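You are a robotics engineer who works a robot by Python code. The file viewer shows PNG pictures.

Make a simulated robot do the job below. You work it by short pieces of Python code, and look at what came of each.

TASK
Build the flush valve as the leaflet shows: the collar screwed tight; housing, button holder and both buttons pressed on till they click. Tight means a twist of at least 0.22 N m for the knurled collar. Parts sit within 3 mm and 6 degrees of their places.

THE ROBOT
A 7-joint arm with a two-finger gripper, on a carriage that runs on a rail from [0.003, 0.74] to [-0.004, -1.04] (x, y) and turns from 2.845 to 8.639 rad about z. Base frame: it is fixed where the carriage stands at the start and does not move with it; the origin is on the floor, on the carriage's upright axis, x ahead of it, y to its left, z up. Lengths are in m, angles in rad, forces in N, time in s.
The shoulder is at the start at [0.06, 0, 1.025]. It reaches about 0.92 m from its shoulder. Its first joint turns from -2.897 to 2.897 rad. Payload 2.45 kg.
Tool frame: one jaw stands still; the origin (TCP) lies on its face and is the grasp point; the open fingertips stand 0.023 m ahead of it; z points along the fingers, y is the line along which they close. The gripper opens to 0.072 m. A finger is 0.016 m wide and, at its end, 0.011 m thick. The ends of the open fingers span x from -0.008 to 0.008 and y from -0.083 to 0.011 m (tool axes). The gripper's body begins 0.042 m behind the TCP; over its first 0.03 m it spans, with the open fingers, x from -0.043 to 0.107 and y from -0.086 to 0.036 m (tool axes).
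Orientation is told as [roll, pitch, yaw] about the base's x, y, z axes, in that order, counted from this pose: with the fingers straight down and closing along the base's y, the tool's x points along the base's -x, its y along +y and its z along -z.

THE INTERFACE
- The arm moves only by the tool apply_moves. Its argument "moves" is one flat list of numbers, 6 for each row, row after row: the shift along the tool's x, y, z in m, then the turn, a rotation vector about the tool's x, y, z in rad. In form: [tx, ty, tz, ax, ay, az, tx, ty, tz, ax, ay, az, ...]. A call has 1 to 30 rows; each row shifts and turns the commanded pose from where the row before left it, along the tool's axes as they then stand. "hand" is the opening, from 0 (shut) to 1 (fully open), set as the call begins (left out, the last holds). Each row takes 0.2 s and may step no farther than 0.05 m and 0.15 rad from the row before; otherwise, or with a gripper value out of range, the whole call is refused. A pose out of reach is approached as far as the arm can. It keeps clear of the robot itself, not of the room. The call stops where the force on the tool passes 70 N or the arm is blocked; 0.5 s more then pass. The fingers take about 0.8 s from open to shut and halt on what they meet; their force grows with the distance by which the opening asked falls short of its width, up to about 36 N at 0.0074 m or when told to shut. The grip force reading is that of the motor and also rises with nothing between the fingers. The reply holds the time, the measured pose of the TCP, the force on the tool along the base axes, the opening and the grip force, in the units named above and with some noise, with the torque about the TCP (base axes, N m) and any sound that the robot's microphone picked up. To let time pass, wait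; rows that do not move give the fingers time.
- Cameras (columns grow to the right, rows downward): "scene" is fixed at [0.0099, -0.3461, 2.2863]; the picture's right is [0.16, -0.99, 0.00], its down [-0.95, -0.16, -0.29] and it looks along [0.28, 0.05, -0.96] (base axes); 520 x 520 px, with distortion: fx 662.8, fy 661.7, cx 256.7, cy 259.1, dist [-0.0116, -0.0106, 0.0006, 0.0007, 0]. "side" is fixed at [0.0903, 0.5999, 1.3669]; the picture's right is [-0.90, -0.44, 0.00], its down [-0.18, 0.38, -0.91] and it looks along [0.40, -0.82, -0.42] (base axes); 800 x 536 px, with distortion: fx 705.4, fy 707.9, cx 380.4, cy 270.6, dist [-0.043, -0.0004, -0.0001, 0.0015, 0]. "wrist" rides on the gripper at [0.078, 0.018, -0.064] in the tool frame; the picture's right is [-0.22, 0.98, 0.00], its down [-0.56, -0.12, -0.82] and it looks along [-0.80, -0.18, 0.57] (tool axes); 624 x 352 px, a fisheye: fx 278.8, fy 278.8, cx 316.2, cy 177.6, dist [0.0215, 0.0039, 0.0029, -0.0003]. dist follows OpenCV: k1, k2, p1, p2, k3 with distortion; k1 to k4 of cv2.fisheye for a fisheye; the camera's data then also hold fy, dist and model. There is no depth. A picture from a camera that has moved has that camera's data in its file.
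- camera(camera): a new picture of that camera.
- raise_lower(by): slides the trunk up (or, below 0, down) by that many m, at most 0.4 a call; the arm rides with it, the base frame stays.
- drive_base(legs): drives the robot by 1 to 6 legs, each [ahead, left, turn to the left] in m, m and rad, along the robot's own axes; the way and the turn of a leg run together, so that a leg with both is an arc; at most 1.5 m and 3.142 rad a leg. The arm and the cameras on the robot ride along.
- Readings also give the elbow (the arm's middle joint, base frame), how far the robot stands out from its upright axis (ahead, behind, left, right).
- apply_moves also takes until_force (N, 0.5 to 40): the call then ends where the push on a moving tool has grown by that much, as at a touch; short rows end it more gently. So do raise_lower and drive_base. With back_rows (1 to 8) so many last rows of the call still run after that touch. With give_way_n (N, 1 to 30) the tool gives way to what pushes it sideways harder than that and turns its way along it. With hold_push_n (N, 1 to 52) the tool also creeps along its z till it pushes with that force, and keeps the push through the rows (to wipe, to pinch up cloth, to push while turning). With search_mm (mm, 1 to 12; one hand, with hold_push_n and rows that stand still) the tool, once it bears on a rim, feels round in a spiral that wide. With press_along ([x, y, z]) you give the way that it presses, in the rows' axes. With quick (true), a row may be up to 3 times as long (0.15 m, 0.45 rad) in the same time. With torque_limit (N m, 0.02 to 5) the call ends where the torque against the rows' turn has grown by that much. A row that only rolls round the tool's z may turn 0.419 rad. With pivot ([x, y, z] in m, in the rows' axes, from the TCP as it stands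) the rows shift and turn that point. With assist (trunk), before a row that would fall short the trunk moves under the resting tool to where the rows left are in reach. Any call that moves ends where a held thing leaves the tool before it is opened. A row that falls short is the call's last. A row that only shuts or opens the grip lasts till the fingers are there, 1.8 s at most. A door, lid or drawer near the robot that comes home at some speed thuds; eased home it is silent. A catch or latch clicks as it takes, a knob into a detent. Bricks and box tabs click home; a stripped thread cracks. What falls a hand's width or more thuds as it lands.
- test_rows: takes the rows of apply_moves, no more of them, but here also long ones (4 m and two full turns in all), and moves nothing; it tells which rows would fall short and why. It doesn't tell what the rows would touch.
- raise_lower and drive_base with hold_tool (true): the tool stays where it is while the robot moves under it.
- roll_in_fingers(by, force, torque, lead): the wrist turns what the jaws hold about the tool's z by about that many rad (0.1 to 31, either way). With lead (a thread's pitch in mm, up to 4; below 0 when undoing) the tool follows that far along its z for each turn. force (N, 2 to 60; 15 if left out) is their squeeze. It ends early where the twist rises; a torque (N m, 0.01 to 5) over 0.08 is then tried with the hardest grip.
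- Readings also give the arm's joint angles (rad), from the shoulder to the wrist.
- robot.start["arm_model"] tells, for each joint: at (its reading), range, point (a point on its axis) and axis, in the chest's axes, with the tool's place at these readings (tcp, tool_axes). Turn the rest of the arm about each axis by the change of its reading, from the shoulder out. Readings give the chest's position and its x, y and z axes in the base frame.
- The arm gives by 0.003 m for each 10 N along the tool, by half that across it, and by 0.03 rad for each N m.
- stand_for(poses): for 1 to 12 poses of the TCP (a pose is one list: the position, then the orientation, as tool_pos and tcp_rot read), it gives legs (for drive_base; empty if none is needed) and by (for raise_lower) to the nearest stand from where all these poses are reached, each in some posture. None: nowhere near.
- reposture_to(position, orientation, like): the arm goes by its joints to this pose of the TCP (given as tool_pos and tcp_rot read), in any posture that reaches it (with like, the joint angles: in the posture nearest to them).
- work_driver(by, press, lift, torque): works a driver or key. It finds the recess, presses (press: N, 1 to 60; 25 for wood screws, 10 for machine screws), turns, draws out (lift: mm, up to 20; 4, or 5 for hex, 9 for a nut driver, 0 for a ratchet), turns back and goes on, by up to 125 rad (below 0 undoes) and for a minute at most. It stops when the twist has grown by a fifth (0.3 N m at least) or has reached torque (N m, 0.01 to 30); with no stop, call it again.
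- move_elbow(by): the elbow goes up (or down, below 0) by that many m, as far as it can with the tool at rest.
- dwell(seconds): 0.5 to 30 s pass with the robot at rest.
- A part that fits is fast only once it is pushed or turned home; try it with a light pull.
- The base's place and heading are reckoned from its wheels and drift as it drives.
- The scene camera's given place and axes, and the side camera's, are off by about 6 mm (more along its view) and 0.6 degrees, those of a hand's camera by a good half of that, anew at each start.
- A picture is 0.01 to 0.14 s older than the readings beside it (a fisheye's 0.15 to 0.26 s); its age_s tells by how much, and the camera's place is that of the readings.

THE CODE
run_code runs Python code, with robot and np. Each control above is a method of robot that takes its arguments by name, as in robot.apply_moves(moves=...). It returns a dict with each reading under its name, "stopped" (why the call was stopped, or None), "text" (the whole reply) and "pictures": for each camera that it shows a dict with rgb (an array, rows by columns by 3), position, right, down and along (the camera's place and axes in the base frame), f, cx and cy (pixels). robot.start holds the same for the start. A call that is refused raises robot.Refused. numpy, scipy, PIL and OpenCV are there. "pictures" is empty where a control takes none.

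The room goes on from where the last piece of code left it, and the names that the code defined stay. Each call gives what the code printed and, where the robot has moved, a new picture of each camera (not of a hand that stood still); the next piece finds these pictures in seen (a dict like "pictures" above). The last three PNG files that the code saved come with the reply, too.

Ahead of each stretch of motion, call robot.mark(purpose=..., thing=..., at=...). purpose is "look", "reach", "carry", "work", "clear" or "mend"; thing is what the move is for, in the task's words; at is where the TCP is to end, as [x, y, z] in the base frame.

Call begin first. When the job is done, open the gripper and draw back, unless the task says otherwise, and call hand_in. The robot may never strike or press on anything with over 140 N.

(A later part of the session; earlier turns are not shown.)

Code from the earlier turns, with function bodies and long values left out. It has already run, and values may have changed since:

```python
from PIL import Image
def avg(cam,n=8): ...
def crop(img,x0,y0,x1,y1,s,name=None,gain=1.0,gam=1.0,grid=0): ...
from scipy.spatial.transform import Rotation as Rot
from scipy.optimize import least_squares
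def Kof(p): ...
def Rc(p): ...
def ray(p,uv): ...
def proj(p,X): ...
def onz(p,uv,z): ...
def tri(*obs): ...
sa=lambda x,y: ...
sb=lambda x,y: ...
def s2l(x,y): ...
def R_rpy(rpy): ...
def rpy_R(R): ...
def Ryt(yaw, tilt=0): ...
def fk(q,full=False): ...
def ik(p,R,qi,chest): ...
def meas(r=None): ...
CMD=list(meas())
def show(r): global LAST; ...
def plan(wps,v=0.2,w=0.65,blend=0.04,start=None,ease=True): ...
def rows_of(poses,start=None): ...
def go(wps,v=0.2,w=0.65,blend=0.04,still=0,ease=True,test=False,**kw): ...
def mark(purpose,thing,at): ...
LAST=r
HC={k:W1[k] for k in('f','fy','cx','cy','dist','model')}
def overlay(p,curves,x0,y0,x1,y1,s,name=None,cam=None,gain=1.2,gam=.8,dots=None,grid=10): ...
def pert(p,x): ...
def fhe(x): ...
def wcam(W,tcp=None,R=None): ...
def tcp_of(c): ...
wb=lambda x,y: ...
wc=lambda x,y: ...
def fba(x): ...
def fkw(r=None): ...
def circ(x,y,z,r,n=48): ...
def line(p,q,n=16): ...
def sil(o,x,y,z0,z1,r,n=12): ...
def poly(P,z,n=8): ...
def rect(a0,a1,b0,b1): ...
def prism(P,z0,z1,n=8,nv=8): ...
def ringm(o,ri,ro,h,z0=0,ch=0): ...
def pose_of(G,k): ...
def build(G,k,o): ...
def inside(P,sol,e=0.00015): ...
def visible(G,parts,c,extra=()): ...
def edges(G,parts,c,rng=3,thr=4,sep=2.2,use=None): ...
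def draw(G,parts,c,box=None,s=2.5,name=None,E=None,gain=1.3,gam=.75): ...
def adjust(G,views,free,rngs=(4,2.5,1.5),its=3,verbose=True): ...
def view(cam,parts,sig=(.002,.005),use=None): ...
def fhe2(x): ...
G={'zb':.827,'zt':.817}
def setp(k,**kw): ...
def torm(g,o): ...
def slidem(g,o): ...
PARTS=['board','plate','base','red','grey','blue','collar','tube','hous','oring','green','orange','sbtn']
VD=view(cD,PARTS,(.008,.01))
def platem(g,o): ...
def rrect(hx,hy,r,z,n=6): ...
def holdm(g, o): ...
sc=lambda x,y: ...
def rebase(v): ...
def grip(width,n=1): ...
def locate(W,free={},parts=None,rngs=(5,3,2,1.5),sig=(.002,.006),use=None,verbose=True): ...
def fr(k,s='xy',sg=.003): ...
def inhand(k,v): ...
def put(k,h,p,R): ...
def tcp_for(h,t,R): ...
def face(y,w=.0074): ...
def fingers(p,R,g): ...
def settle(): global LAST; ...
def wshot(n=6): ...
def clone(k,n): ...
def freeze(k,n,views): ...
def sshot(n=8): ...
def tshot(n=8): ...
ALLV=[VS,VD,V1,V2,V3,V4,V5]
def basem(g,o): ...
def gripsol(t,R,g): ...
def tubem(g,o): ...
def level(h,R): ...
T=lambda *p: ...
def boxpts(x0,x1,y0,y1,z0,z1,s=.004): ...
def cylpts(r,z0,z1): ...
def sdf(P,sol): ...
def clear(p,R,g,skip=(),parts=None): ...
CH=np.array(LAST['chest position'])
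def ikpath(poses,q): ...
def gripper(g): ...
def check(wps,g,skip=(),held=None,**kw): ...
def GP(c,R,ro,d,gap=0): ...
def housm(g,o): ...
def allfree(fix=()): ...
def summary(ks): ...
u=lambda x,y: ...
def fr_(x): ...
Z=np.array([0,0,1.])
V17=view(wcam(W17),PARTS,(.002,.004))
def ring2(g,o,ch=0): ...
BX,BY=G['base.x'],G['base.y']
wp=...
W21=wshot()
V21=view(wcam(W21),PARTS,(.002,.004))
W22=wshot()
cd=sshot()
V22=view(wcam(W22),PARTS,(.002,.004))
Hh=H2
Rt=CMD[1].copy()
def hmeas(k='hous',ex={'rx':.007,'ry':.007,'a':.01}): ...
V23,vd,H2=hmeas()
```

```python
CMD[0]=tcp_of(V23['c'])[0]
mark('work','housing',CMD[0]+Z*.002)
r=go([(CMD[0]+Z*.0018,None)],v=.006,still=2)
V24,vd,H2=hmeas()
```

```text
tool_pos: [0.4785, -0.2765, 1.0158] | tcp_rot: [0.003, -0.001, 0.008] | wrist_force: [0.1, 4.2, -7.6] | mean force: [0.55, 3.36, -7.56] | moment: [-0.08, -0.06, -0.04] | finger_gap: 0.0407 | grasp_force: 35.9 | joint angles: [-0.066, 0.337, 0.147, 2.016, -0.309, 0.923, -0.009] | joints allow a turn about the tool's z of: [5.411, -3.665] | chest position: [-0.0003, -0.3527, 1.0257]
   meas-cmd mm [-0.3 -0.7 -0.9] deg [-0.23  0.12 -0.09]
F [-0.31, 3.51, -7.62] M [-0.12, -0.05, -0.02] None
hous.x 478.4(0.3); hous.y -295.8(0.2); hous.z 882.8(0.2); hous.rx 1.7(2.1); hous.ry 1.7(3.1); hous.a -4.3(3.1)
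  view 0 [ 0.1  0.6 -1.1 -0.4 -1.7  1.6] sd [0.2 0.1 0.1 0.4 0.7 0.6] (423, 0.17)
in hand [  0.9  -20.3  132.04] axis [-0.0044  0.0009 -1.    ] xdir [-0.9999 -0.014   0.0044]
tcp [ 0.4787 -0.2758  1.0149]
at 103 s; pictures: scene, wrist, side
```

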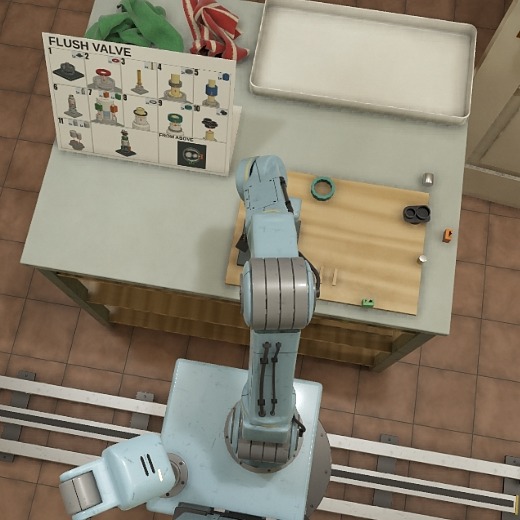

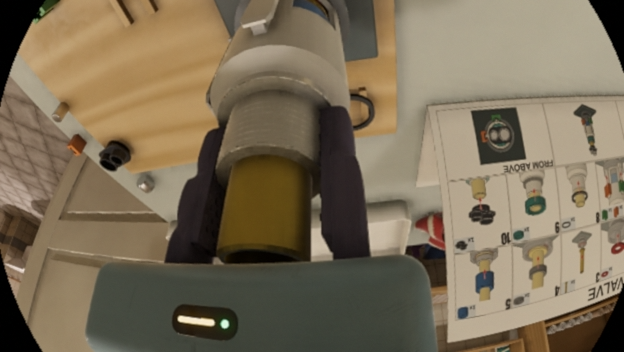

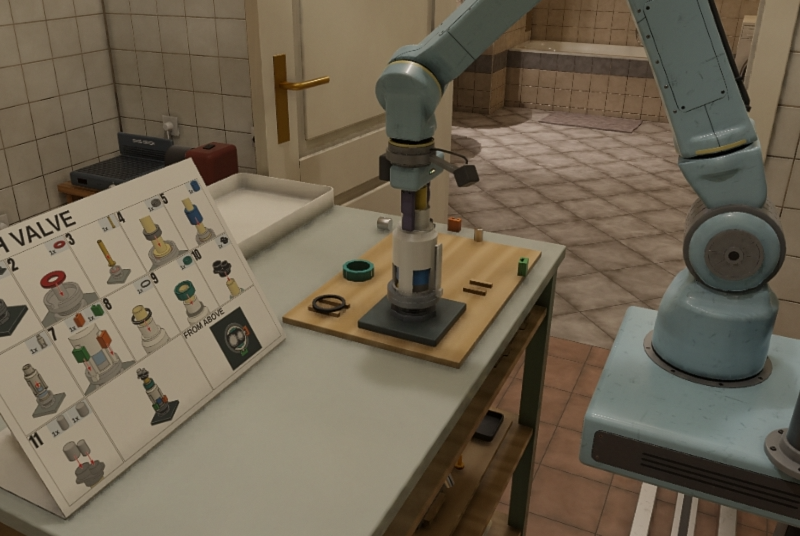

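```python
setp('hous',x=BX,y=BY,z=.8829,rx=0,ry=0,a=-.004)
def gripper(g):
    cam=boxpts(-.0125,.0125,-.0125,.0125,-.026,0)@Rc(HC)+[.079,.018,-.064]
    return {'fix':np.r_[boxpts(-.008,.008,0,.011,0,.023,.002),boxpts(-.008,.008,0,.015,-.042,0)],'mov':np.r_[boxpts(-.008,.008,-g-.011,-g,0,.023,.002),boxpts(-.008,.008,-g-.018,-g,-.042,0)],'body':boxpts(-.022,.022,-.087,.025,-.078,-.042),
     'motor':boxpts(-.043,-.02,-.03,.012,-.08,-.042),'flange':np.r_[cylpts(.036,-.113,-.078),cylpts(.042,-.15,-.113),cylpts(.06,-.23,-.15)],'cam':np.r_[cam,np.concatenate([line([.03,.007+e,-.09+f],[.08,.018+e,-.07+f],12) for e in(-.007,.007) for f in(-.004,.004)])]}
def slgrasp(t,a,up,tilt,gx,gz,d=.014,gap=0):
    R=Ryt(np.degrees(a)+(180 if up else 0),tilt if up else -tilt); return GP(np.array(t)+[gx*np.cos(a),gx*np.sin(a),gz],R,.0122,d,gap),R
TG=lambda z:[BX-.04185,BY,z]; TO=lambda z:[BX,BY-.04185,z]
for tilt in(40,43,46):
  for gz in(.021,.025):
    a=slgrasp(pose_of(G,'orange')[0],G['orange.a'],1,tilt,-.005,gz); b=slgrasp(TO(.8944),np.pi/2,1,tilt,-.005,gz)
    print('O',tilt,gz,clear(*a,.034,['orange']),clear(*b,.0245,['orange']), min(sdf(gripper(.03)['cam']@b[1].T+b[0],build(G,k,Z)[1]).min() for k in('hous','tube')).round(4))
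for tilt in(22,26,30):
    a=slgrasp(pose_of(G,'green')[0],G['green.a'],0,tilt,-.004,.02); b=slgrasp(TG(.8944),0,0,tilt,-.004,.02); c=slgrasp(TG(.98),0,0,tilt,-.004,.02)
    print('G',tilt,clear(*a,.034,['green']),clear(*b,.0245,['green']), min(sdf(gripper(.03)['motor']@b[1].T+b[0],build(G,k,Z)[1]).min() for k in('hous','tube')).round(4))
    for dz in(0,-.15,-.2,-.25):
        print('   ',dz,[(lambda q:(q[0].round(1).tolist(),round(float(q[1]),3)))(ik(*p,np.array([0,0,0,2.2,-.3,.6,0]),CH+Z*dz)) for p in(a,b,c)])
```

```text
O 40 0.021 [(3.1, 'holder', 'motor'), (9.5, 'table', 'fix'), (24.7, 'board', 'motor')] [(3.5, 'hous', 'fix'), (9.2, 'blue', 'mov'), (13.8, 'tube', 'cam')] 0.01
O 40 0.025 [(4.0, 'holder', 'motor'), (13.5, 'table', 'fix'), (28.7, 'board', 'motor')] [(3.5, 'hous', 'fix'), (9.2, 'blue', 'mov'), (13.8, 'tube', 'cam')] 0.0123
O 43 0.021 [(2.9, 'holder', 'motor'), (9.5, 'table', 'fix'), (21.0, 'board', 'motor')] [(3.5, 'hous', 'fix'), (9.1, 'blue', 'mov'), (14.7, 'base', 'fix')] 0.0146
O 43 0.025 [(3.3, 'holder', 'motor'), (13.5, 'table', 'fix'), (25.0, 'board', 'motor')] [(3.5, 'hous', 'fix'), (9.1, 'blue', 'mov'), (18.0, 'grey', 'fix')] 0.0166
O 46 0.021 [(1.3, 'holder', 'motor'), (9.6, 'table', 'fix'), (17.4, 'board', 'motor')] [(3.4, 'hous', 'fix'), (9.1, 'blue', 'mov'), (14.4, 'base', 'fix')] 0.0195
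O 46 0.025 [(3.0, 'holder', 'motor'), (13.6, 'table', 'fix'), (21.4, 'board', 'motor')] [(3.4, 'hous', 'fix'), (9.1, 'blue', 'mov'), (18.1, 'base', 'fix')] 0.0211
G 22 [(8.7, 'board', 'mov'), (20.8, 'table', 'fix'), (56.6, 'sticks', 'fix')] [(-2.2, 'hous', 'motor'), (9.0, 'blue', 'mov'), (12.2, 'tube', 'motor')] -0.0022
    0 [([0.7, 0.5, 0.1, 2.5, -0.7, -0.4, 0.1], 0.0), ([-0.4, 0.4, -0.2, 2.5, 0.1, -0.1, 0.1], 0.0), ([-0.2, 0.1, -0.0, 2.4, -0.4, 0.3, 0.5], 0.0)]
    -0.15 [([0.6, 0.1, -0.0, 2.4, 0.6, 0.5, -1.5], 0.0), ([-0.2, 0.0, 0.0, 2.3, -0.3, 0.6, 0.2], 0.0), ([-0.2, -0.1, 0.0, 2.1, -0.3, 0.9, 0.1], 0.0)]
    -0.2 [([0.5, -0.0, -0.1, 2.3, 0.3, 0.7, -1.3], 0.0), ([-0.2, -0.1, 0.0, 2.2, -0.3, 0.8, 0.1], 0.0), ([-0.2, -0.1, 0.0, 2.0, -0.4, 1.1, -0.0], 0.0)]
    -0.25 [([0.5, -0.1, -0.2, 2.2, 0.2, 0.8, -1.2], 0.0), ([-0.2, -0.1, 0.0, 2.1, -0.4, 0.9, 0.0], 0.0), ([-0.2, -0.1, 0.0, 1.8, -0.4, 1.3, -0.1], 0.0)]
G 26 [(8.4, 'board', 'mov'), (20.6, 'table', 'fix'), (56.5, 'sticks', 'fix')] [(3.3, 'hous', 'fix'), (8.7, 'blue', 'mov'), (13.8, 'grey', 'fix')] 0.0035
    0 [([0.7, 0.6, 0.0, 2.6, -0.7, -0.5, 0.1], 0.024), ([-0.4, 0.4, -0.2, 2.5, 0.3, -0.2, 0.0], 0.0), ([-0.3, 0.1, -0.1, 2.4, -0.6, 0.2, 0.7], 0.0)]
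    -0.15 [([0.7, 0.1, -0.0, 2.5, 0.8, 0.5, -1.7], 0.001), ([-0.2, -0.0, 0.0, 2.3, -0.4, 0.5, 0.3], 0.0), ([-0.2, -0.1, 0.1, 2.1, -0.4, 0.8, 0.1], 0.0)]
    -0.2 [([0.6, -0.0, -0.1, 2.4, 0.5, 0.6, -1.5], 0.0), ([-0.2, -0.1, 0.0, 2.2, -0.4, 0.7, 0.2], 0.0), ([-0.2, -0.2, 0.1, 2.0, -0.4, 1.0, 0.0], 0.0)]
    -0.25 [([0.5, -0.1, -0.2, 2.3, 0.3, 0.8, -1.3], 0.0), ([-0.2, -0.1, 0.1, 2.1, -0.4, 0.8, 0.1], 0.0), ([-0.2, -0.2, 0.1, 1.9, -0.4, 1.2, -0.1], 0.0)]
G 30 [(8.2, 'board', 'mov'), (20.4, 'table', 'fix'), (56.5, 'sticks', 'fix')] [(3.1, 'hous', 'fix'), (8.4, 'blue', 'mov'), (13.8, 'grey', 'fix')] 0.0074
    0 [([0.7, 0.6, 0.0, 2.6, -0.7, -0.6, 0.2], 0.087), ([-0.3, 0.4, -0.1, 2.6, 0.4, -0.3, 0.0], 0.012), ([-0.3, 0.1, -0.1, 2.5, -1.2, 0.1, 1.4], 0.002)]
    -0.15 [([0.7, 0.1, -0.1, 2.5, 1.0, 0.5, -2.0], 0.001), ([-0.2, -0.0, 0.1, 2.4, -0.5, 0.4, 0.5], 0.0), ([-0.2, -0.1, 0.1, 2.2, -0.4, 0.7, 0.2], 0.0)]
    -0.2 [([0.6, -0.0, -0.1, 2.4, 0.7, 0.6, -1.7], 0.0), ([-0.2, -0.1, 0.1, 2.3, -0.4, 0.6, 0.3], 0.0), ([-0.2, -0.2, 0.1, 2.1, -0.4, 0.9, 0.1], 0.0)]
    -0.25 [([0.5, -0.1, -0.2, 2.3, 0.4, 0.8, -1.4], 0.0), ([-0.2, -0.2, 0.1, 2.2, -0.4, 0.7, 0.2], 0.0), ([-0.2, -0.2, 0.1, 1.9, -0.4, 1.1, 0.0], 0.0)]
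at 103 s; pictures: none, as the robot has not moved
```

```python
p,R=tcp_of(V17['c']); print(proj(VD['c'],np.array([[-.043,y,-.044] for y in(.012,0,-.012,-.02,-.03)])@R.T+p))
for tilt in(26,28,30):
  for gz in(.021,.024):
    a=slgrasp(pose_of(G,'orange')[0],G['orange.a'],0,tilt,-.004,gz); b=slgrasp(TO(.8944),np.pi/2,0,tilt,-.004,gz); c=slgrasp(TO(.98),np.pi/2,0,tilt,-.004,gz)
    print('O',tilt,gz,clear(*a,.034,['orange']),clear(*b,.0245,['orange']), min(sdf(gripper(.03)['motor']@b[1].T+b[0],build(G,k,Z)[1]).min() for k in('hous','tube')).round(4))
for dz in(0,-.2,-.25):
    print('   ',dz,[(lambda q:(q[0].round(1).tolist(),round(float(q[1]),3)))(ik(*p,np.array([0,.5,0,1.8,-.3,1,q7]),CH+Z*dz)) for p,q7 in((a,1),(b,-1.5),(c,-1.5))])
```

```text
[[401.6025 139.2919]
 [409.3195 139.8636]
 [417.0815 140.4401]
 [422.2813 140.827 ]
 [428.8092 141.3136]]
O 26 0.021 [(5.5, 'holder', 'cam'), (10.0, 'table', 'fix'), (25.0, 'sbtn', 'body')] [(3.3, 'hous', 'fix'), (8.9, 'blue', 'fix'), (13.9, 'grey', 'mov')] 0.0044
O 26 0.024 [(8.2, 'holder', 'cam'), (13.0, 'table', 'fix'), (28.0, 'sbtn', 'body')] [(3.3, 'hous', 'fix'), (8.9, 'blue', 'fix'), (15.2, 'grey', 'mov')] 0.0048
O 28 0.021 [(3.7, 'holder', 'cam'), (9.9, 'table', 'fix'), (23.4, 'sbtn', 'body')] [(3.2, 'hous', 'fix'), (8.8, 'blue', 'fix'), (13.9, 'grey', 'mov')] 0.0069
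O 28 0.024 [(5.3, 'holder', 'cam'), (12.9, 'table', 'fix'), (26.4, 'sbtn', 'body')] [(3.2, 'hous', 'fix'), (8.8, 'blue', 'fix'), (15.3, 'grey', 'mov')] 0.0072
O 30 0.021 [(3.8, 'holder', 'cam'), (9.8, 'table', 'fix'), (21.8, 'sbtn', 'body')] [(3.1, 'hous', 'fix'), (8.6, 'blue', 'fix'), (13.9, 'grey', 'mov')] 0.0083
O 30 0.024 [(4.1, 'holder', 'cam'), (12.8, 'table', 'fix'), (24.8, 'sbtn', 'body')] [(3.1, 'hous', 'fix'), (8.6, 'blue', 'fix'), (15.4, 'grey', 'mov')] 0.0097
    0 [([0.3, 0.9, -0.2, 1.5, -0.8, 0.6, 1.5], 0.0), ([0.3, 0.5, 0.2, 2.2, 0.5, 0.8, -2.6], 0.0), ([0.3, 0.4, 0.1, 2.1, 0.3, 1.1, -2.5], 0.0)]
    -0.2 [([0.4, 0.6, -0.1, 1.4, -0.8, 1.1, 1.1], 0.0), ([0.2, 0.2, 0.0, 1.9, 0.1, 1.4, -2.4], 0.0), ([0.2, 0.1, 0.0, 1.7, -0.0, 1.7, -2.4], 0.0)]
    -0.25 [([0.4, 0.6, -0.1, 1.3, -0.8, 1.2, 1.0], 0.0), ([0.2, 0.2, 0.0, 1.8, 0.0, 1.6, -2.4], 0.0), ([0.2, 0.1, 0.0, 1.6, -0.1, 1.9, -2.4], 0.0)]
at 103 s; pictures: none, as the robot has not moved
```

```python
_g=gripper
def gripper(g):
    d=_g(g); d['motor']=boxpts(-.043,-.02,-.018,.014,-.08,-.042); return d
CMD[0]=tcp_of(V24['c'])[0]+Z*.0018
gp,Rg=slgrasp(pose_of(G,'green')[0],G['green.a'],0,29,-.004,.021,gap=.006); pre=gp+Z*.035; p0=CMD[0].copy()
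wp=[(p0+[0,.003,.004],None),(p0+[0,.004,.085],None),(p0+[-.03,-.06,.095],Ryt(1,-5)),(pre+Z*.2,Rg)]
check(wp,.05,v=.17,blend=.02); go(wp,test=True)
mark('clear','housing',wp[1][0]); go([(p0-Z*.0018,None)],v=.02); grip(.05)
mark('reach','green slider',gp); go(wp,v=.17,blend=.02)
r=robot.raise_lower(by=-.2); CMD[0]=CMD[0]-Z*.2; show(r); CH=np.array(r['chest position'])
W25=wshot(); V25=locate(W25,sig=(.003,.004)); rebase(V25)
draw(G,PARTS,V25['c'],(0,0,624,280),2.6,'a.png',V25['E']); cd=sshot(); ct=tshot(); Image.fromarray(np.hstack([draw(G,PARTS,cd,(370,160,460,330),6),draw(G,PARTS,ct,(225,180,310,282),10,gain=1)])).save('b.png')
```

```text
[('hous', (2.0, 'fix', 0)), ('tube', (7.8, 'fix', 0)), ('blue', (49.9, 'mov', 0)), ('green', (218.6, 'fix', 12))]
12 every row is in reach
tool_pos: [0.4784, -0.2765, 1.0158] | tcp_rot: [0.003, -0.001, 0.008] | wrist_force: [2.9, 3.4, -2.1] | moment: [-0.09, 0.03, -0.01] | finger_gap: 0.0407 | grasp_force: 35.4 | joint angles: [-0.066, 0.337, 0.147, 2.016, -0.309, 0.922, -0.009] | joints allow a turn about the tool's z of: [5.411, -3.665] | chest position: [-0.0004, -0.3527, 1.0258]
   meas-cmd mm [-0.3 -0.7  0.9] deg [-0.23  0.12 -0.09]
tool_pos: [0.4785, -0.276, 1.0158] | tcp_rot: [0.003, -0.001, 0.01] | wrist_force: [-0.7, 2.1, 0.5] | mean force: [0.27, 0.7, 0.22] | moment: [-0.01, 0.01, 0.0] | finger_gap: 0.0501 | grasp_force: 0.1 | joint angles: [-0.07, 0.339, 0.147, 2.014, -0.311, 0.923, -0.007] | joints allow a turn about the tool's z of: [5.411, -3.665] | chest position: [-0.0006, -0.3529, 1.0257]
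   meas-cmd mm [-0.2 -0.2  0.9] deg [-0.23  0.12  0.03]
tool_pos: [0.3612, -0.5222, 1.1033] | tcp_rot: [-0.002, -0.508, 0.114] | wrist_force: [0.4, 0.2, -0.3] | moment: [0.02, 0.0, 0.01] | finger_gap: 0.0501 | grasp_force: 0.1 | joint angles: [0.295, -0.096, -0.365, 2.332, 0.396, 0.703, -1.4] | joints allow a turn about the tool's z of: [4.538, -3.142] | chest position: [-0.0006, -0.3531, 1.0257]
   meas-cmd mm [ 0.8 -1.7  2.7] deg [-0.09 -0.12 -0.06]
tool_pos: [0.3613, -0.523, 0.9043] | tcp_rot: [-0.002, -0.508, 0.118] | wrist_force: [1.4, 0.2, -0.1] | moment: [-0.03, 0.0, -0.04] | finger_gap: 0.0501 | grasp_force: 0.0 | joint angles: [0.295, -0.096, -0.365, 2.33, 0.396, 0.705, -1.398] | chest position: [-0.0013, -0.3537, 0.8271]
   meas-cmd mm [ 0.9 -2.5  3.7] deg [-0.09 -0.12  0.17]

  view 0 [ 0.8  0.2  0.4  2.5 -1.9  0.7] sd [0.2 0.1 0.2 0.4 0.7 0.7] (637, 0.25)
vision tcp [ 0.362  -0.5227  0.9045] vis-cmd mm [ 1.6 -2.2  3.8] deg [ 0.05 -0.23  0.21] vis-meas [0.8 0.3 0.6] [ 0.14 -0.11  0.04]
at 110 s; pictures: scene, wrist, side, a.png, b.png
```

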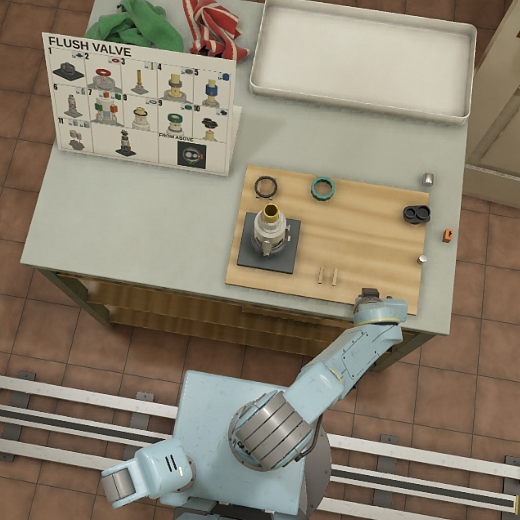

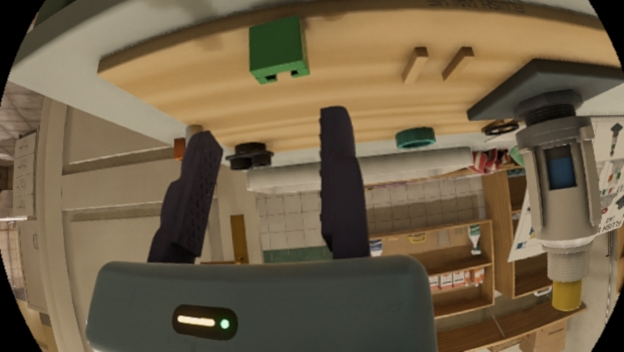

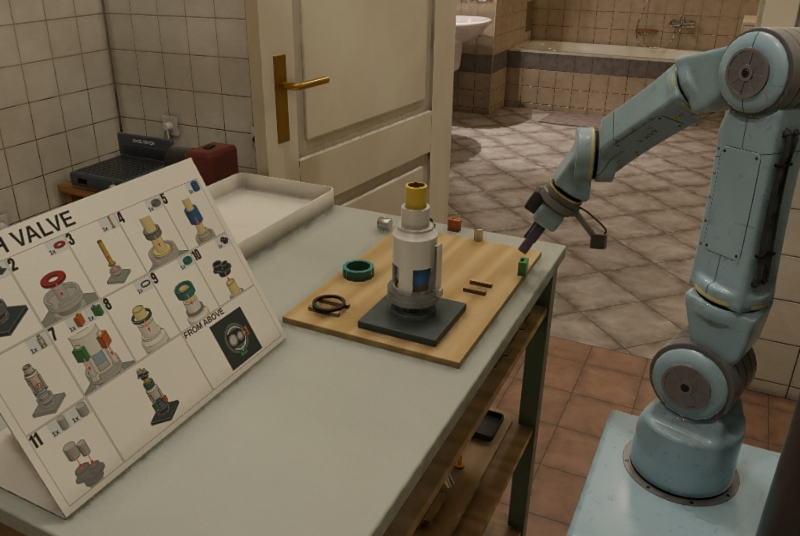

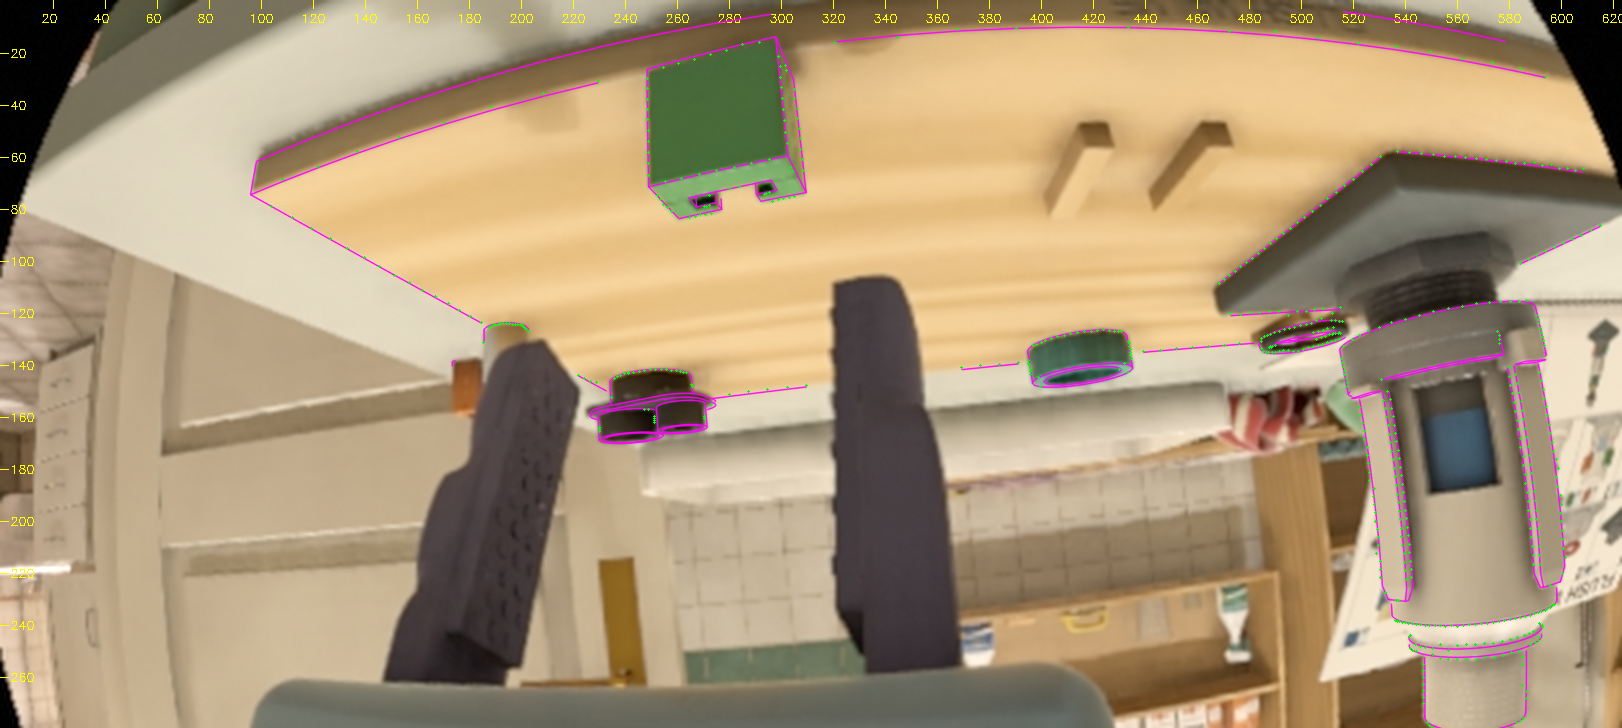

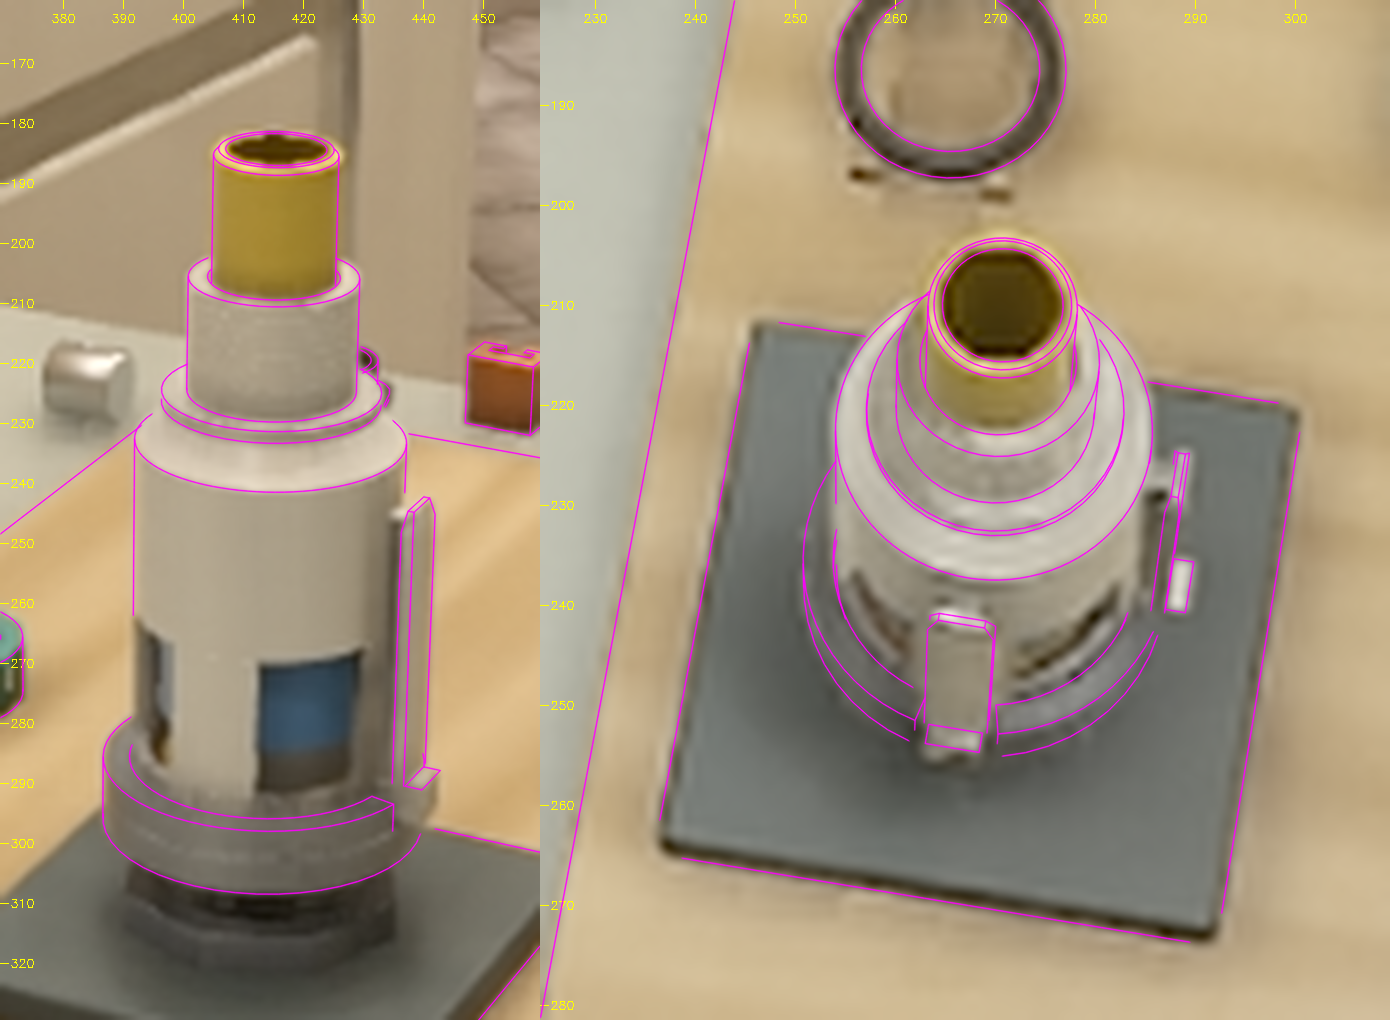

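```python
V25['sig']=(.001,.003); ALLV.append(V25); freeze('green','green#0',ALLV)
a,_=slgrasp(pose_of(G,'green')[0],G['green.a'],0,29,-.0035,.024,gap=.005); b,_=slgrasp(pose_of(G,'green')[0],G['green.a'],0,29,-.0035,.020,gap=.0012)
mark('reach','green slider',b)
go([(a,Rg),(b,None)],v=.045,blend=.003,hand=.036/.072)
grip(.018)
W26=wshot(); print(LAST['mean force']); V26=locate(W26,{**fr('green'),'green.a':.02,'green.rx':.005,'green.ry':.005},sig=(.002,.003)); Hh=inhand('green',V26); rebase(V26)
draw(G,PARTS,V26['c'],(220,50,370,180),8,'a.png',V26['E']);pass
```

```text
tool_pos: [0.3611, -0.5248, 0.865] | tcp_rot: [-0.005, -0.5, 0.117] | wrist_force: [-1.1, -0.3, 1.0] | moment: [0.02, -0.01, 0.01] | finger_gap: 0.036 | grasp_force: 0.1 | joint angles: [0.288, -0.017, -0.401, 2.402, 0.6, 0.602, -1.588] | joints allow a turn about the tool's z of: [4.538, -1.396] | chest position: [-0.0013, -0.3538, 0.8271]
   meas-cmd mm [-0.3  0.4  0.4] deg [-0.29  0.32  0.03]
tool_pos: [0.3616, -0.5248, 0.8651] | tcp_rot: [-0.005, -0.5, 0.117] | wrist_force: [0.1, -0.7, -0.6] | mean force: [-0.14, -0.03, 0.18] | moment: [0.02, 0.03, -0.03] | finger_gap: 0.0241 | grasp_force: 27.8 | joint angles: [0.288, -0.016, -0.4, 2.402, 0.599, 0.602, -1.587] | joints allow a turn about the tool's z of: [4.538, -1.396] | chest position: [-0.0013, -0.3537, 0.8271]
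   meas-cmd mm [0.2 0.4 0.5] deg [-0.29  0.32  0.03]
[0.09, -0.06, 0.09]
green.x 377.6(0.5); green.y -537.0(0.3); green.a 109.3(18.7); green.rx 0.9(4.7); green.ry -0.1(4.7)
  view 0 [1.1 1.1 0.8 3.  0.6 3. ] sd [0.1 0.3 0.2 0.4 0.8 1. ] (550, 0.25)
in hand [  2.81 -13.6   35.29] axis [-0.4791 -0.0022 -0.8778] xdir [-0.8777 -0.0082  0.4791]
vision tcp [ 0.3616 -0.5251  0.8647] vis-cmd mm [0.2 0.1 0.1] deg [-0.12  0.35  0.21] vis-meas [1.1 1.5 0.7] [0.17 0.03 0.17]
at 114 s; pictures: scene, wrist, side, a.png
```

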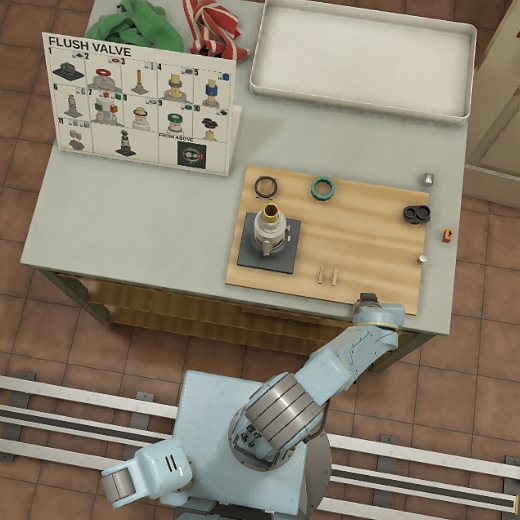

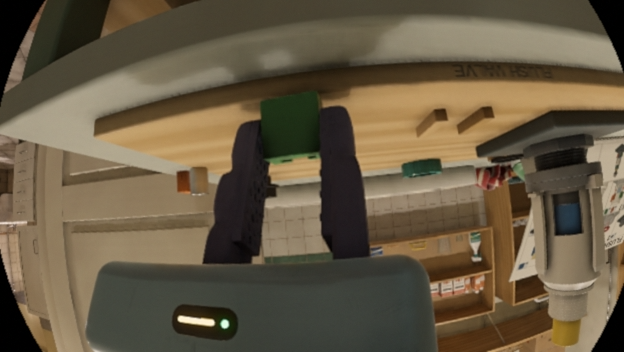

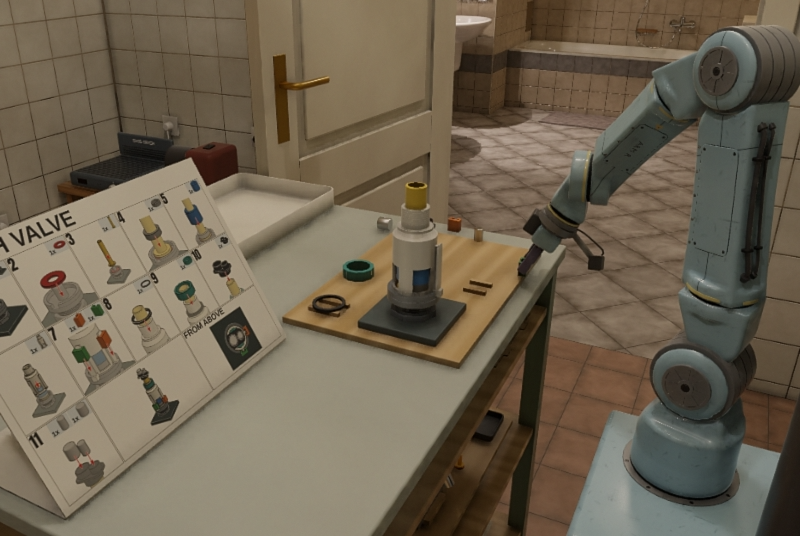

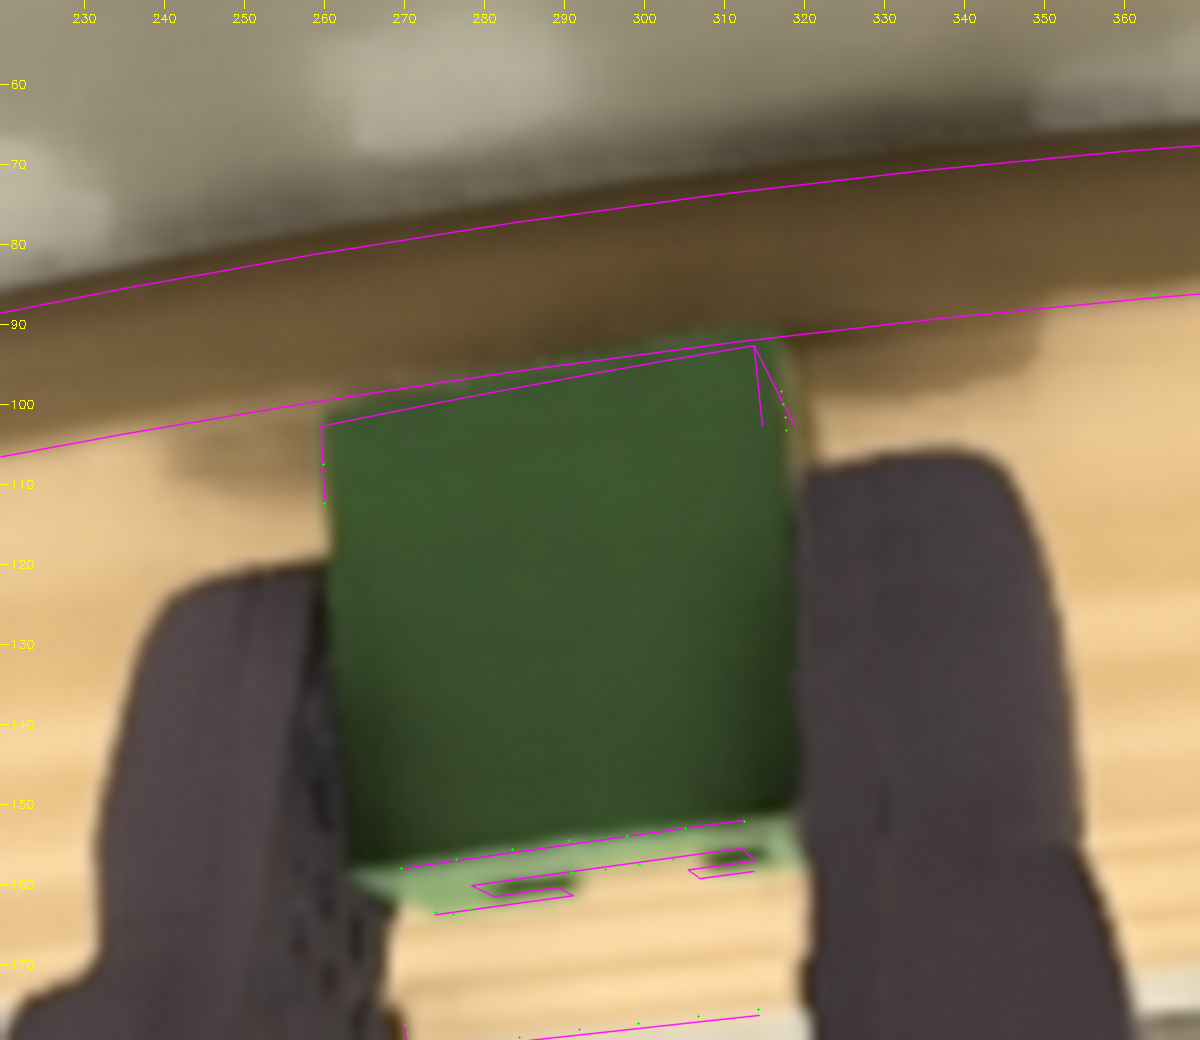

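```python
def gripsol(t,R,g): return (t,R,[('b',-.0082,.0082,.0004,.0175,-.05,.0238),('b',-.0082,.0082,-g-.019,-g-.0006,-.05,.0238),('b',-.024,.024,-.089,.027,-.1,-.0415)])
setp('green',x=.3730,y=-.5360,a=.117,rx=0,ry=0)
V26=locate(W26,{**fr('green','xy',.001),'green.a':.005,'green.rx':.005,'green.ry':.005},sig=(.002,.003),rngs=(3,2,1.5,1.5)); Hh=inhand('green',V26); rebase(V26)
draw(G,PARTS,V26['c'],(240,80,340,175),10,'a.png',V26['E']);pass
```

```text
green.x 375.3(0.5); green.y -534.3(0.3); green.a 116.7(5.0); green.rx -0.5(4.8); green.ry 2.8(4.8)
  view 0 [ 1.2  0.9  0.6  3.1 -0.   3.5] sd [0.2 0.3 0.2 0.3 0.8 1. ] (562, 0.25)
in hand [  4.55 -10.5   34.2 ] axis [-0.4823 -0.0011 -0.876 ] xdir [-0.876  -0.0013  0.4823]
vision tcp [ 0.3617 -0.5253  0.8646] vis-cmd mm [ 0.1 -0.2 -0.1] deg [ 0.01 -0.04  0.03] vis-meas [1.2 1.3 0.6] [ 0.18 -0.    0.2 ]
at 114 s; pictures: a.png
```

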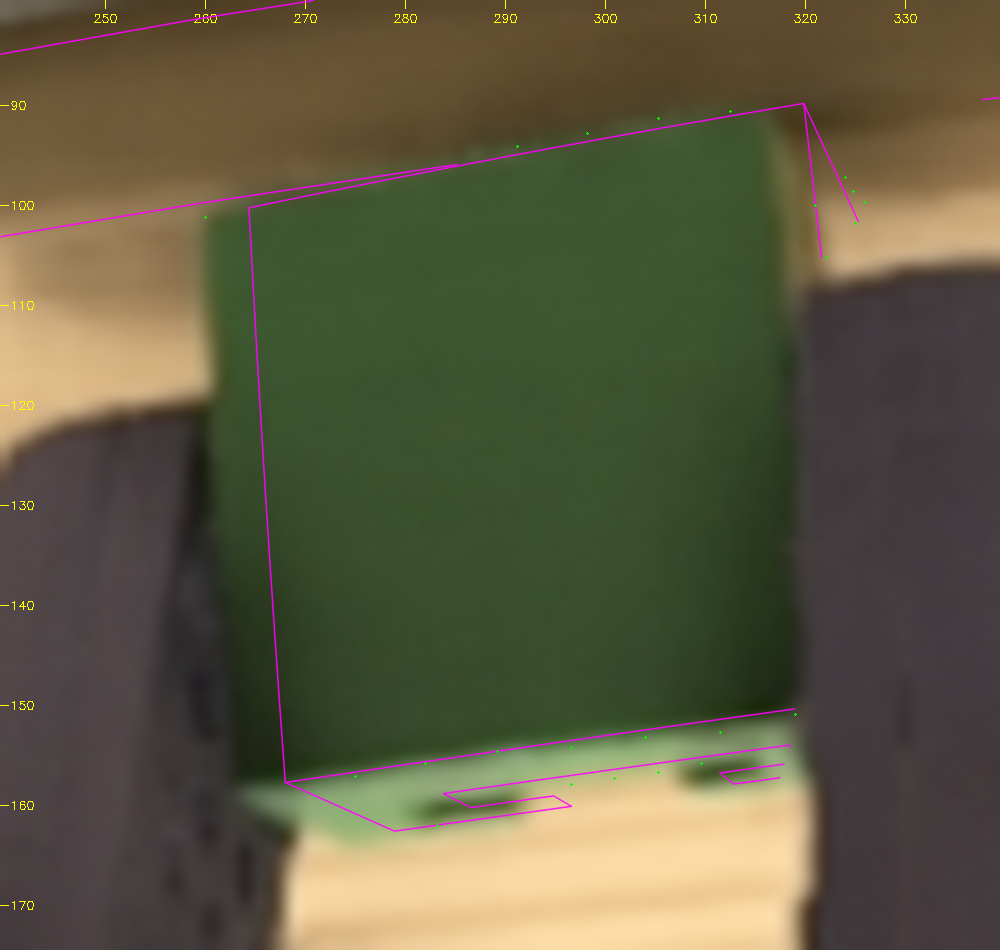

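```python
def ptfit(k,c,Xl,uv,free):
    ks=list(free); g0=np.array([G.get(a,0.) for a in ks])
    def f(x):
        for a,b in zip(ks,x): G[a]=b
        t,R=pose_of(G,k); return np.r_[((proj(c,np.array(Xl)@R.T+t)-uv)/.3).ravel(),(x-g0)/[free[a] for a in ks]]
    s=least_squares(f,g0,x_scale=1e-3); f(s.x); print(dict(zip(ks,(s.x*1e3).round(2).tolist())),(s.fun*.3).round(1))
u=lambda x,y:(240+x/10-.5,80+y/10-.5)
t_,w_,h_=G['green.t'],G['green.w'],G['green.h']
setp('green',x=.3731,y=-.5362,a=.117,rx=0,ry=0)
ptfit('green',V26['c'],[(-t_,-w_,0),(-t_,w_,0),(-t_,-w_,h_),(t_,-w_,h_)],[u(207,213),u(772,103),u(232,793),u(345,846)],{**fr('green'),'green.a':.005})
Hh=inhand('green',V26)
V26=locate(W26,{**fr('green','xy',.0007),'green.a':.005,'green.rx':.005,'green.ry':.005},sig=(.002,.003),rngs=(5,3),use=[k for k in PARTS if k!='green'],verbose=False)
adjust(G,[V26],{**fr('green','xy',.0007),'green.a':.005,'green.rx':.005,'green.ry':.005},rngs=(1.5,1.5)); H2=inhand('green',V26); rebase(V26)
draw(G,PARTS,V26['c'],(240,80,340,175),10,'a.png',V26['E']);pass
```

```text
{'green.x': 375.04, 'green.y': -536.19, 'green.a': 109.7} [-0.1 -0.2 -1.3  0.4  0.7 -0.7  0.6 -1.1  0.2  0.  -0.4]
in hand [  4.94 -12.38  33.98] axis [-0.4798 -0.0013 -0.8774] xdir [-0.8774 -0.0084  0.4798]
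green.x 375.0(0.7); green.y -536.2(0.7); green.a 109.7(5.0); green.rx 0.0(5.0); green.ry 0.0(5.0)
  view 0 [1.1 1.2 0.8 2.9 0.8 2.8] sd [0.1 0.3 0.2 0.3 0.8 1. ] (541, 0.25)
in hand [  4.91 -12.55  34.19] axis [-0.4791 -0.0014 -0.8778] xdir [-0.8777 -0.0077  0.4791]
vision tcp [ 0.3616 -0.5251  0.8647] vis-cmd mm [-0.1  0.2  0.2] deg [-0.01  0.05 -0.04] vis-meas [1.1 1.5 0.7] [0.17 0.04 0.16]
at 114 s; pictures: a.png
```

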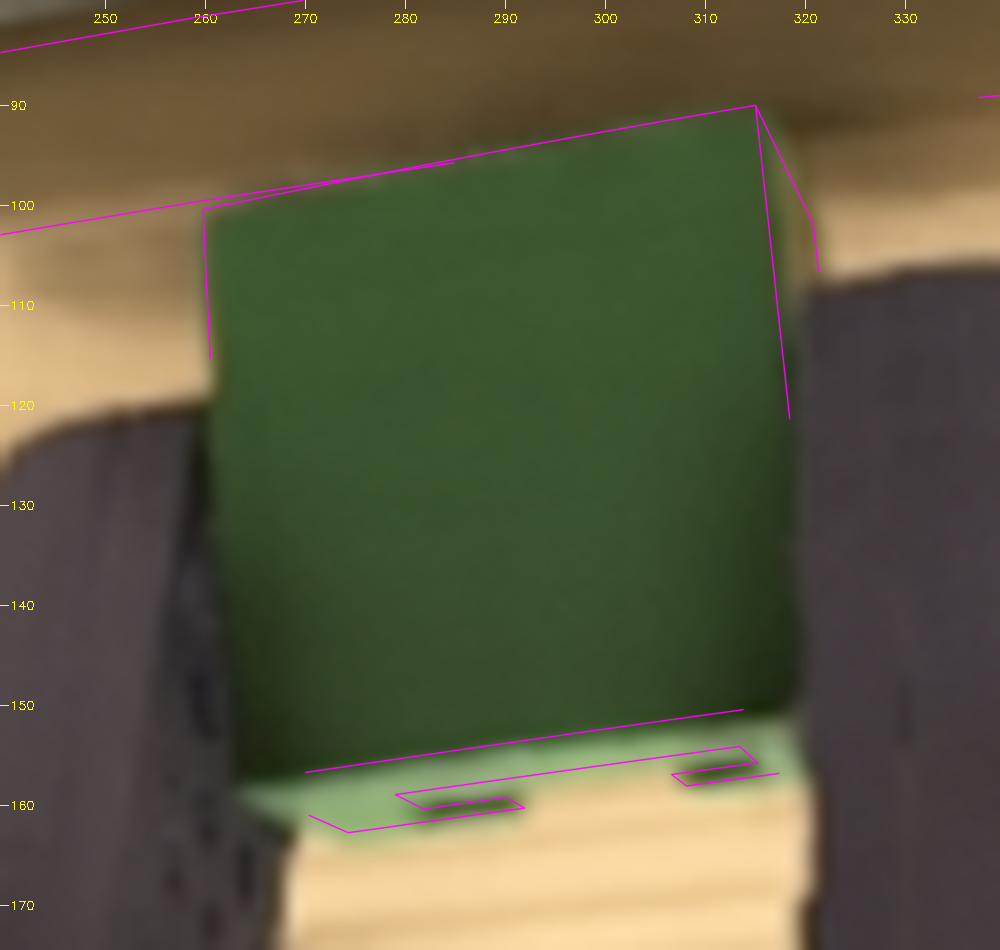

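```python
setp('green',x=.3730,y=-.5362,a=.117,rx=0,ry=0,z=0)
ptfit('green',V26['c'],[(-t_,-w_,0),(-t_,w_,0),(-t_,-w_,h_),(t_,-w_,h_)],[u(207,213),u(772,103),u(232,793),u(345,846)],{'green.x':.0002,'green.y':.002,'green.z':.002,'green.a':.003})
V26['use']=None; adjust(G,[V26],{'green.x':.0002,'green.y':.001,'green.z':.001,'green.a':.003},rngs=(1.5,1.5))
Hh=inhand('green',V26); rebase(V26); im=draw(G,PARTS,V26['c'],(240,80,340,175),6,'c.png',V26['E'])
def railpt(j,z,r=.04185):
    a=G['hous.a']+j*np.pi/2; return [G['hous.x']-r*np.cos(a),G['hous.y']-r*np.sin(a),z]
Rt=Rot.from_euler('z',G['hous.a']).as_matrix()@Hh[1].T
e=T(*railpt(0,.974))
wp=[(CMD[0]+Z*.04,None),(e+[-.025,-.06,.012],Rt),(e+[-.004,-.01,.008],None),(e,None)]
check(wp+[(T(*railpt(0,.8944)),None)],.024,['green'],v=.15,blend=.02)
mark('carry','green slider',T(*railpt(0,.8944))); go(wp,v=.15,blend=.02)
W27=wshot(); cd=sshot(); ct=tshot()
def track(W,k,h,sig=(.002,.004)):
    put(k,h,W['tcp'],W['R']); v=view(wcam(W),PARTS,sig,[p for p in PARTS if p!=k])
    for rg in((6,4),(2,1.5),(1.5,)):
        adjust(G,[v],{},rngs=rg,verbose=rg==(1.5,)); put(k,h,*tcp_of(v['c']))
    print(k,(pose_of(G,k)[0]*1e3).round(2),'a,rx,ry',np.round([G[k+'.'+a]*1e3 for a in('a','rx','ry')],1)); return v
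V27=track(W27,'green',Hh); rebase(V27); print(railpt(0,.9679))
draw(G,PARTS,V27['c'],(170,0,420,240),5,'a.png',V27['E']); Image.fromarray(np.hstack([draw(G,PARTS,cd,(420,205,470,265),14),draw(G,PARTS,ct,(245,205,295,265),14,gain=1)])).save('b.png')
```

```text
{'green.x': 372.93, 'green.y': -535.66, 'green.z': 0.96, 'green.a': 114.1} [-0.4 -0.2 -0.6  0.1  0.4  0.3  0.7 -0.1 -0.1  0.1  0.1 -0.3]
green.x 372.9(0.2); green.y -535.7(0.2); green.z 1.0(0.1); green.a 113.8(3.0)
  view 0 [1.1 1.1 0.8 2.9 0.7 3. ] sd [0.1 0.3 0.2 0.3 0.8 0.9] (577, 0.25)
in hand [  6.28 -11.82  32.3 ] axis [-0.4792 -0.0014 -0.8777] xdir [-0.8777 -0.0037  0.4792]
vision tcp [ 0.3616 -0.5251  0.8647] vis-cmd mm [ 0. -0. -0.] deg [ 0.   -0.01  0.01] vis-meas [1.1 1.5 0.7] [0.17 0.04 0.17]
[('hous', (2.4, 'fix', 12)), ('blue', (7.7, 'mov', 13)), ('grey', (12.8, 'fix', 15)), ('board', (15.6, 'mov', 0)), ('tube', (19.4, 'motor', 12))]
tool_pos: [0.4282, -0.2833, 1.0039] | tcp_rot: [-0.007, -0.5, 0.0] | wrist_force: [0.5, 0.3, -0.3] | moment: [-0.02, 0.02, 0.0] | finger_gap: 0.0241 | grasp_force: 27.9 | joint angles: [0.312, -0.185, 0.478, 2.066, -0.236, 0.871, -0.049] | joints allow a turn about the tool's z of: [5.411, -3.142] | chest position: [-0.0013, -0.3537, 0.8271]
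   meas-cmd mm [ 1.5  0.8 -1.4] deg [-0.27 -0.02 -0.18]

  view 0 [ 0.2  0.8  0.6  1.4 -1.7  0.4] sd [0.3 0.1 0.3 0.5 1.2 0.7] (333, 0.25)
green [ 438.1  -294.66  973.55] a,rx,ry [-6.7 -3.3 -2. ]
vision tcp [ 0.4281 -0.2827  1.0048] vis-cmd mm [ 1.4  1.4 -0.5] deg [-0.19 -0.12 -0.15] vis-meas [0.2 0.8 0.7] [ 0.08 -0.1   0.02]
[np.float64(0.4366671478328001), np.float64(-0.29592708849287014), 0.9679]
at 117 s; pictures: scene, wrist, side, c.png, a.png, b.png
```

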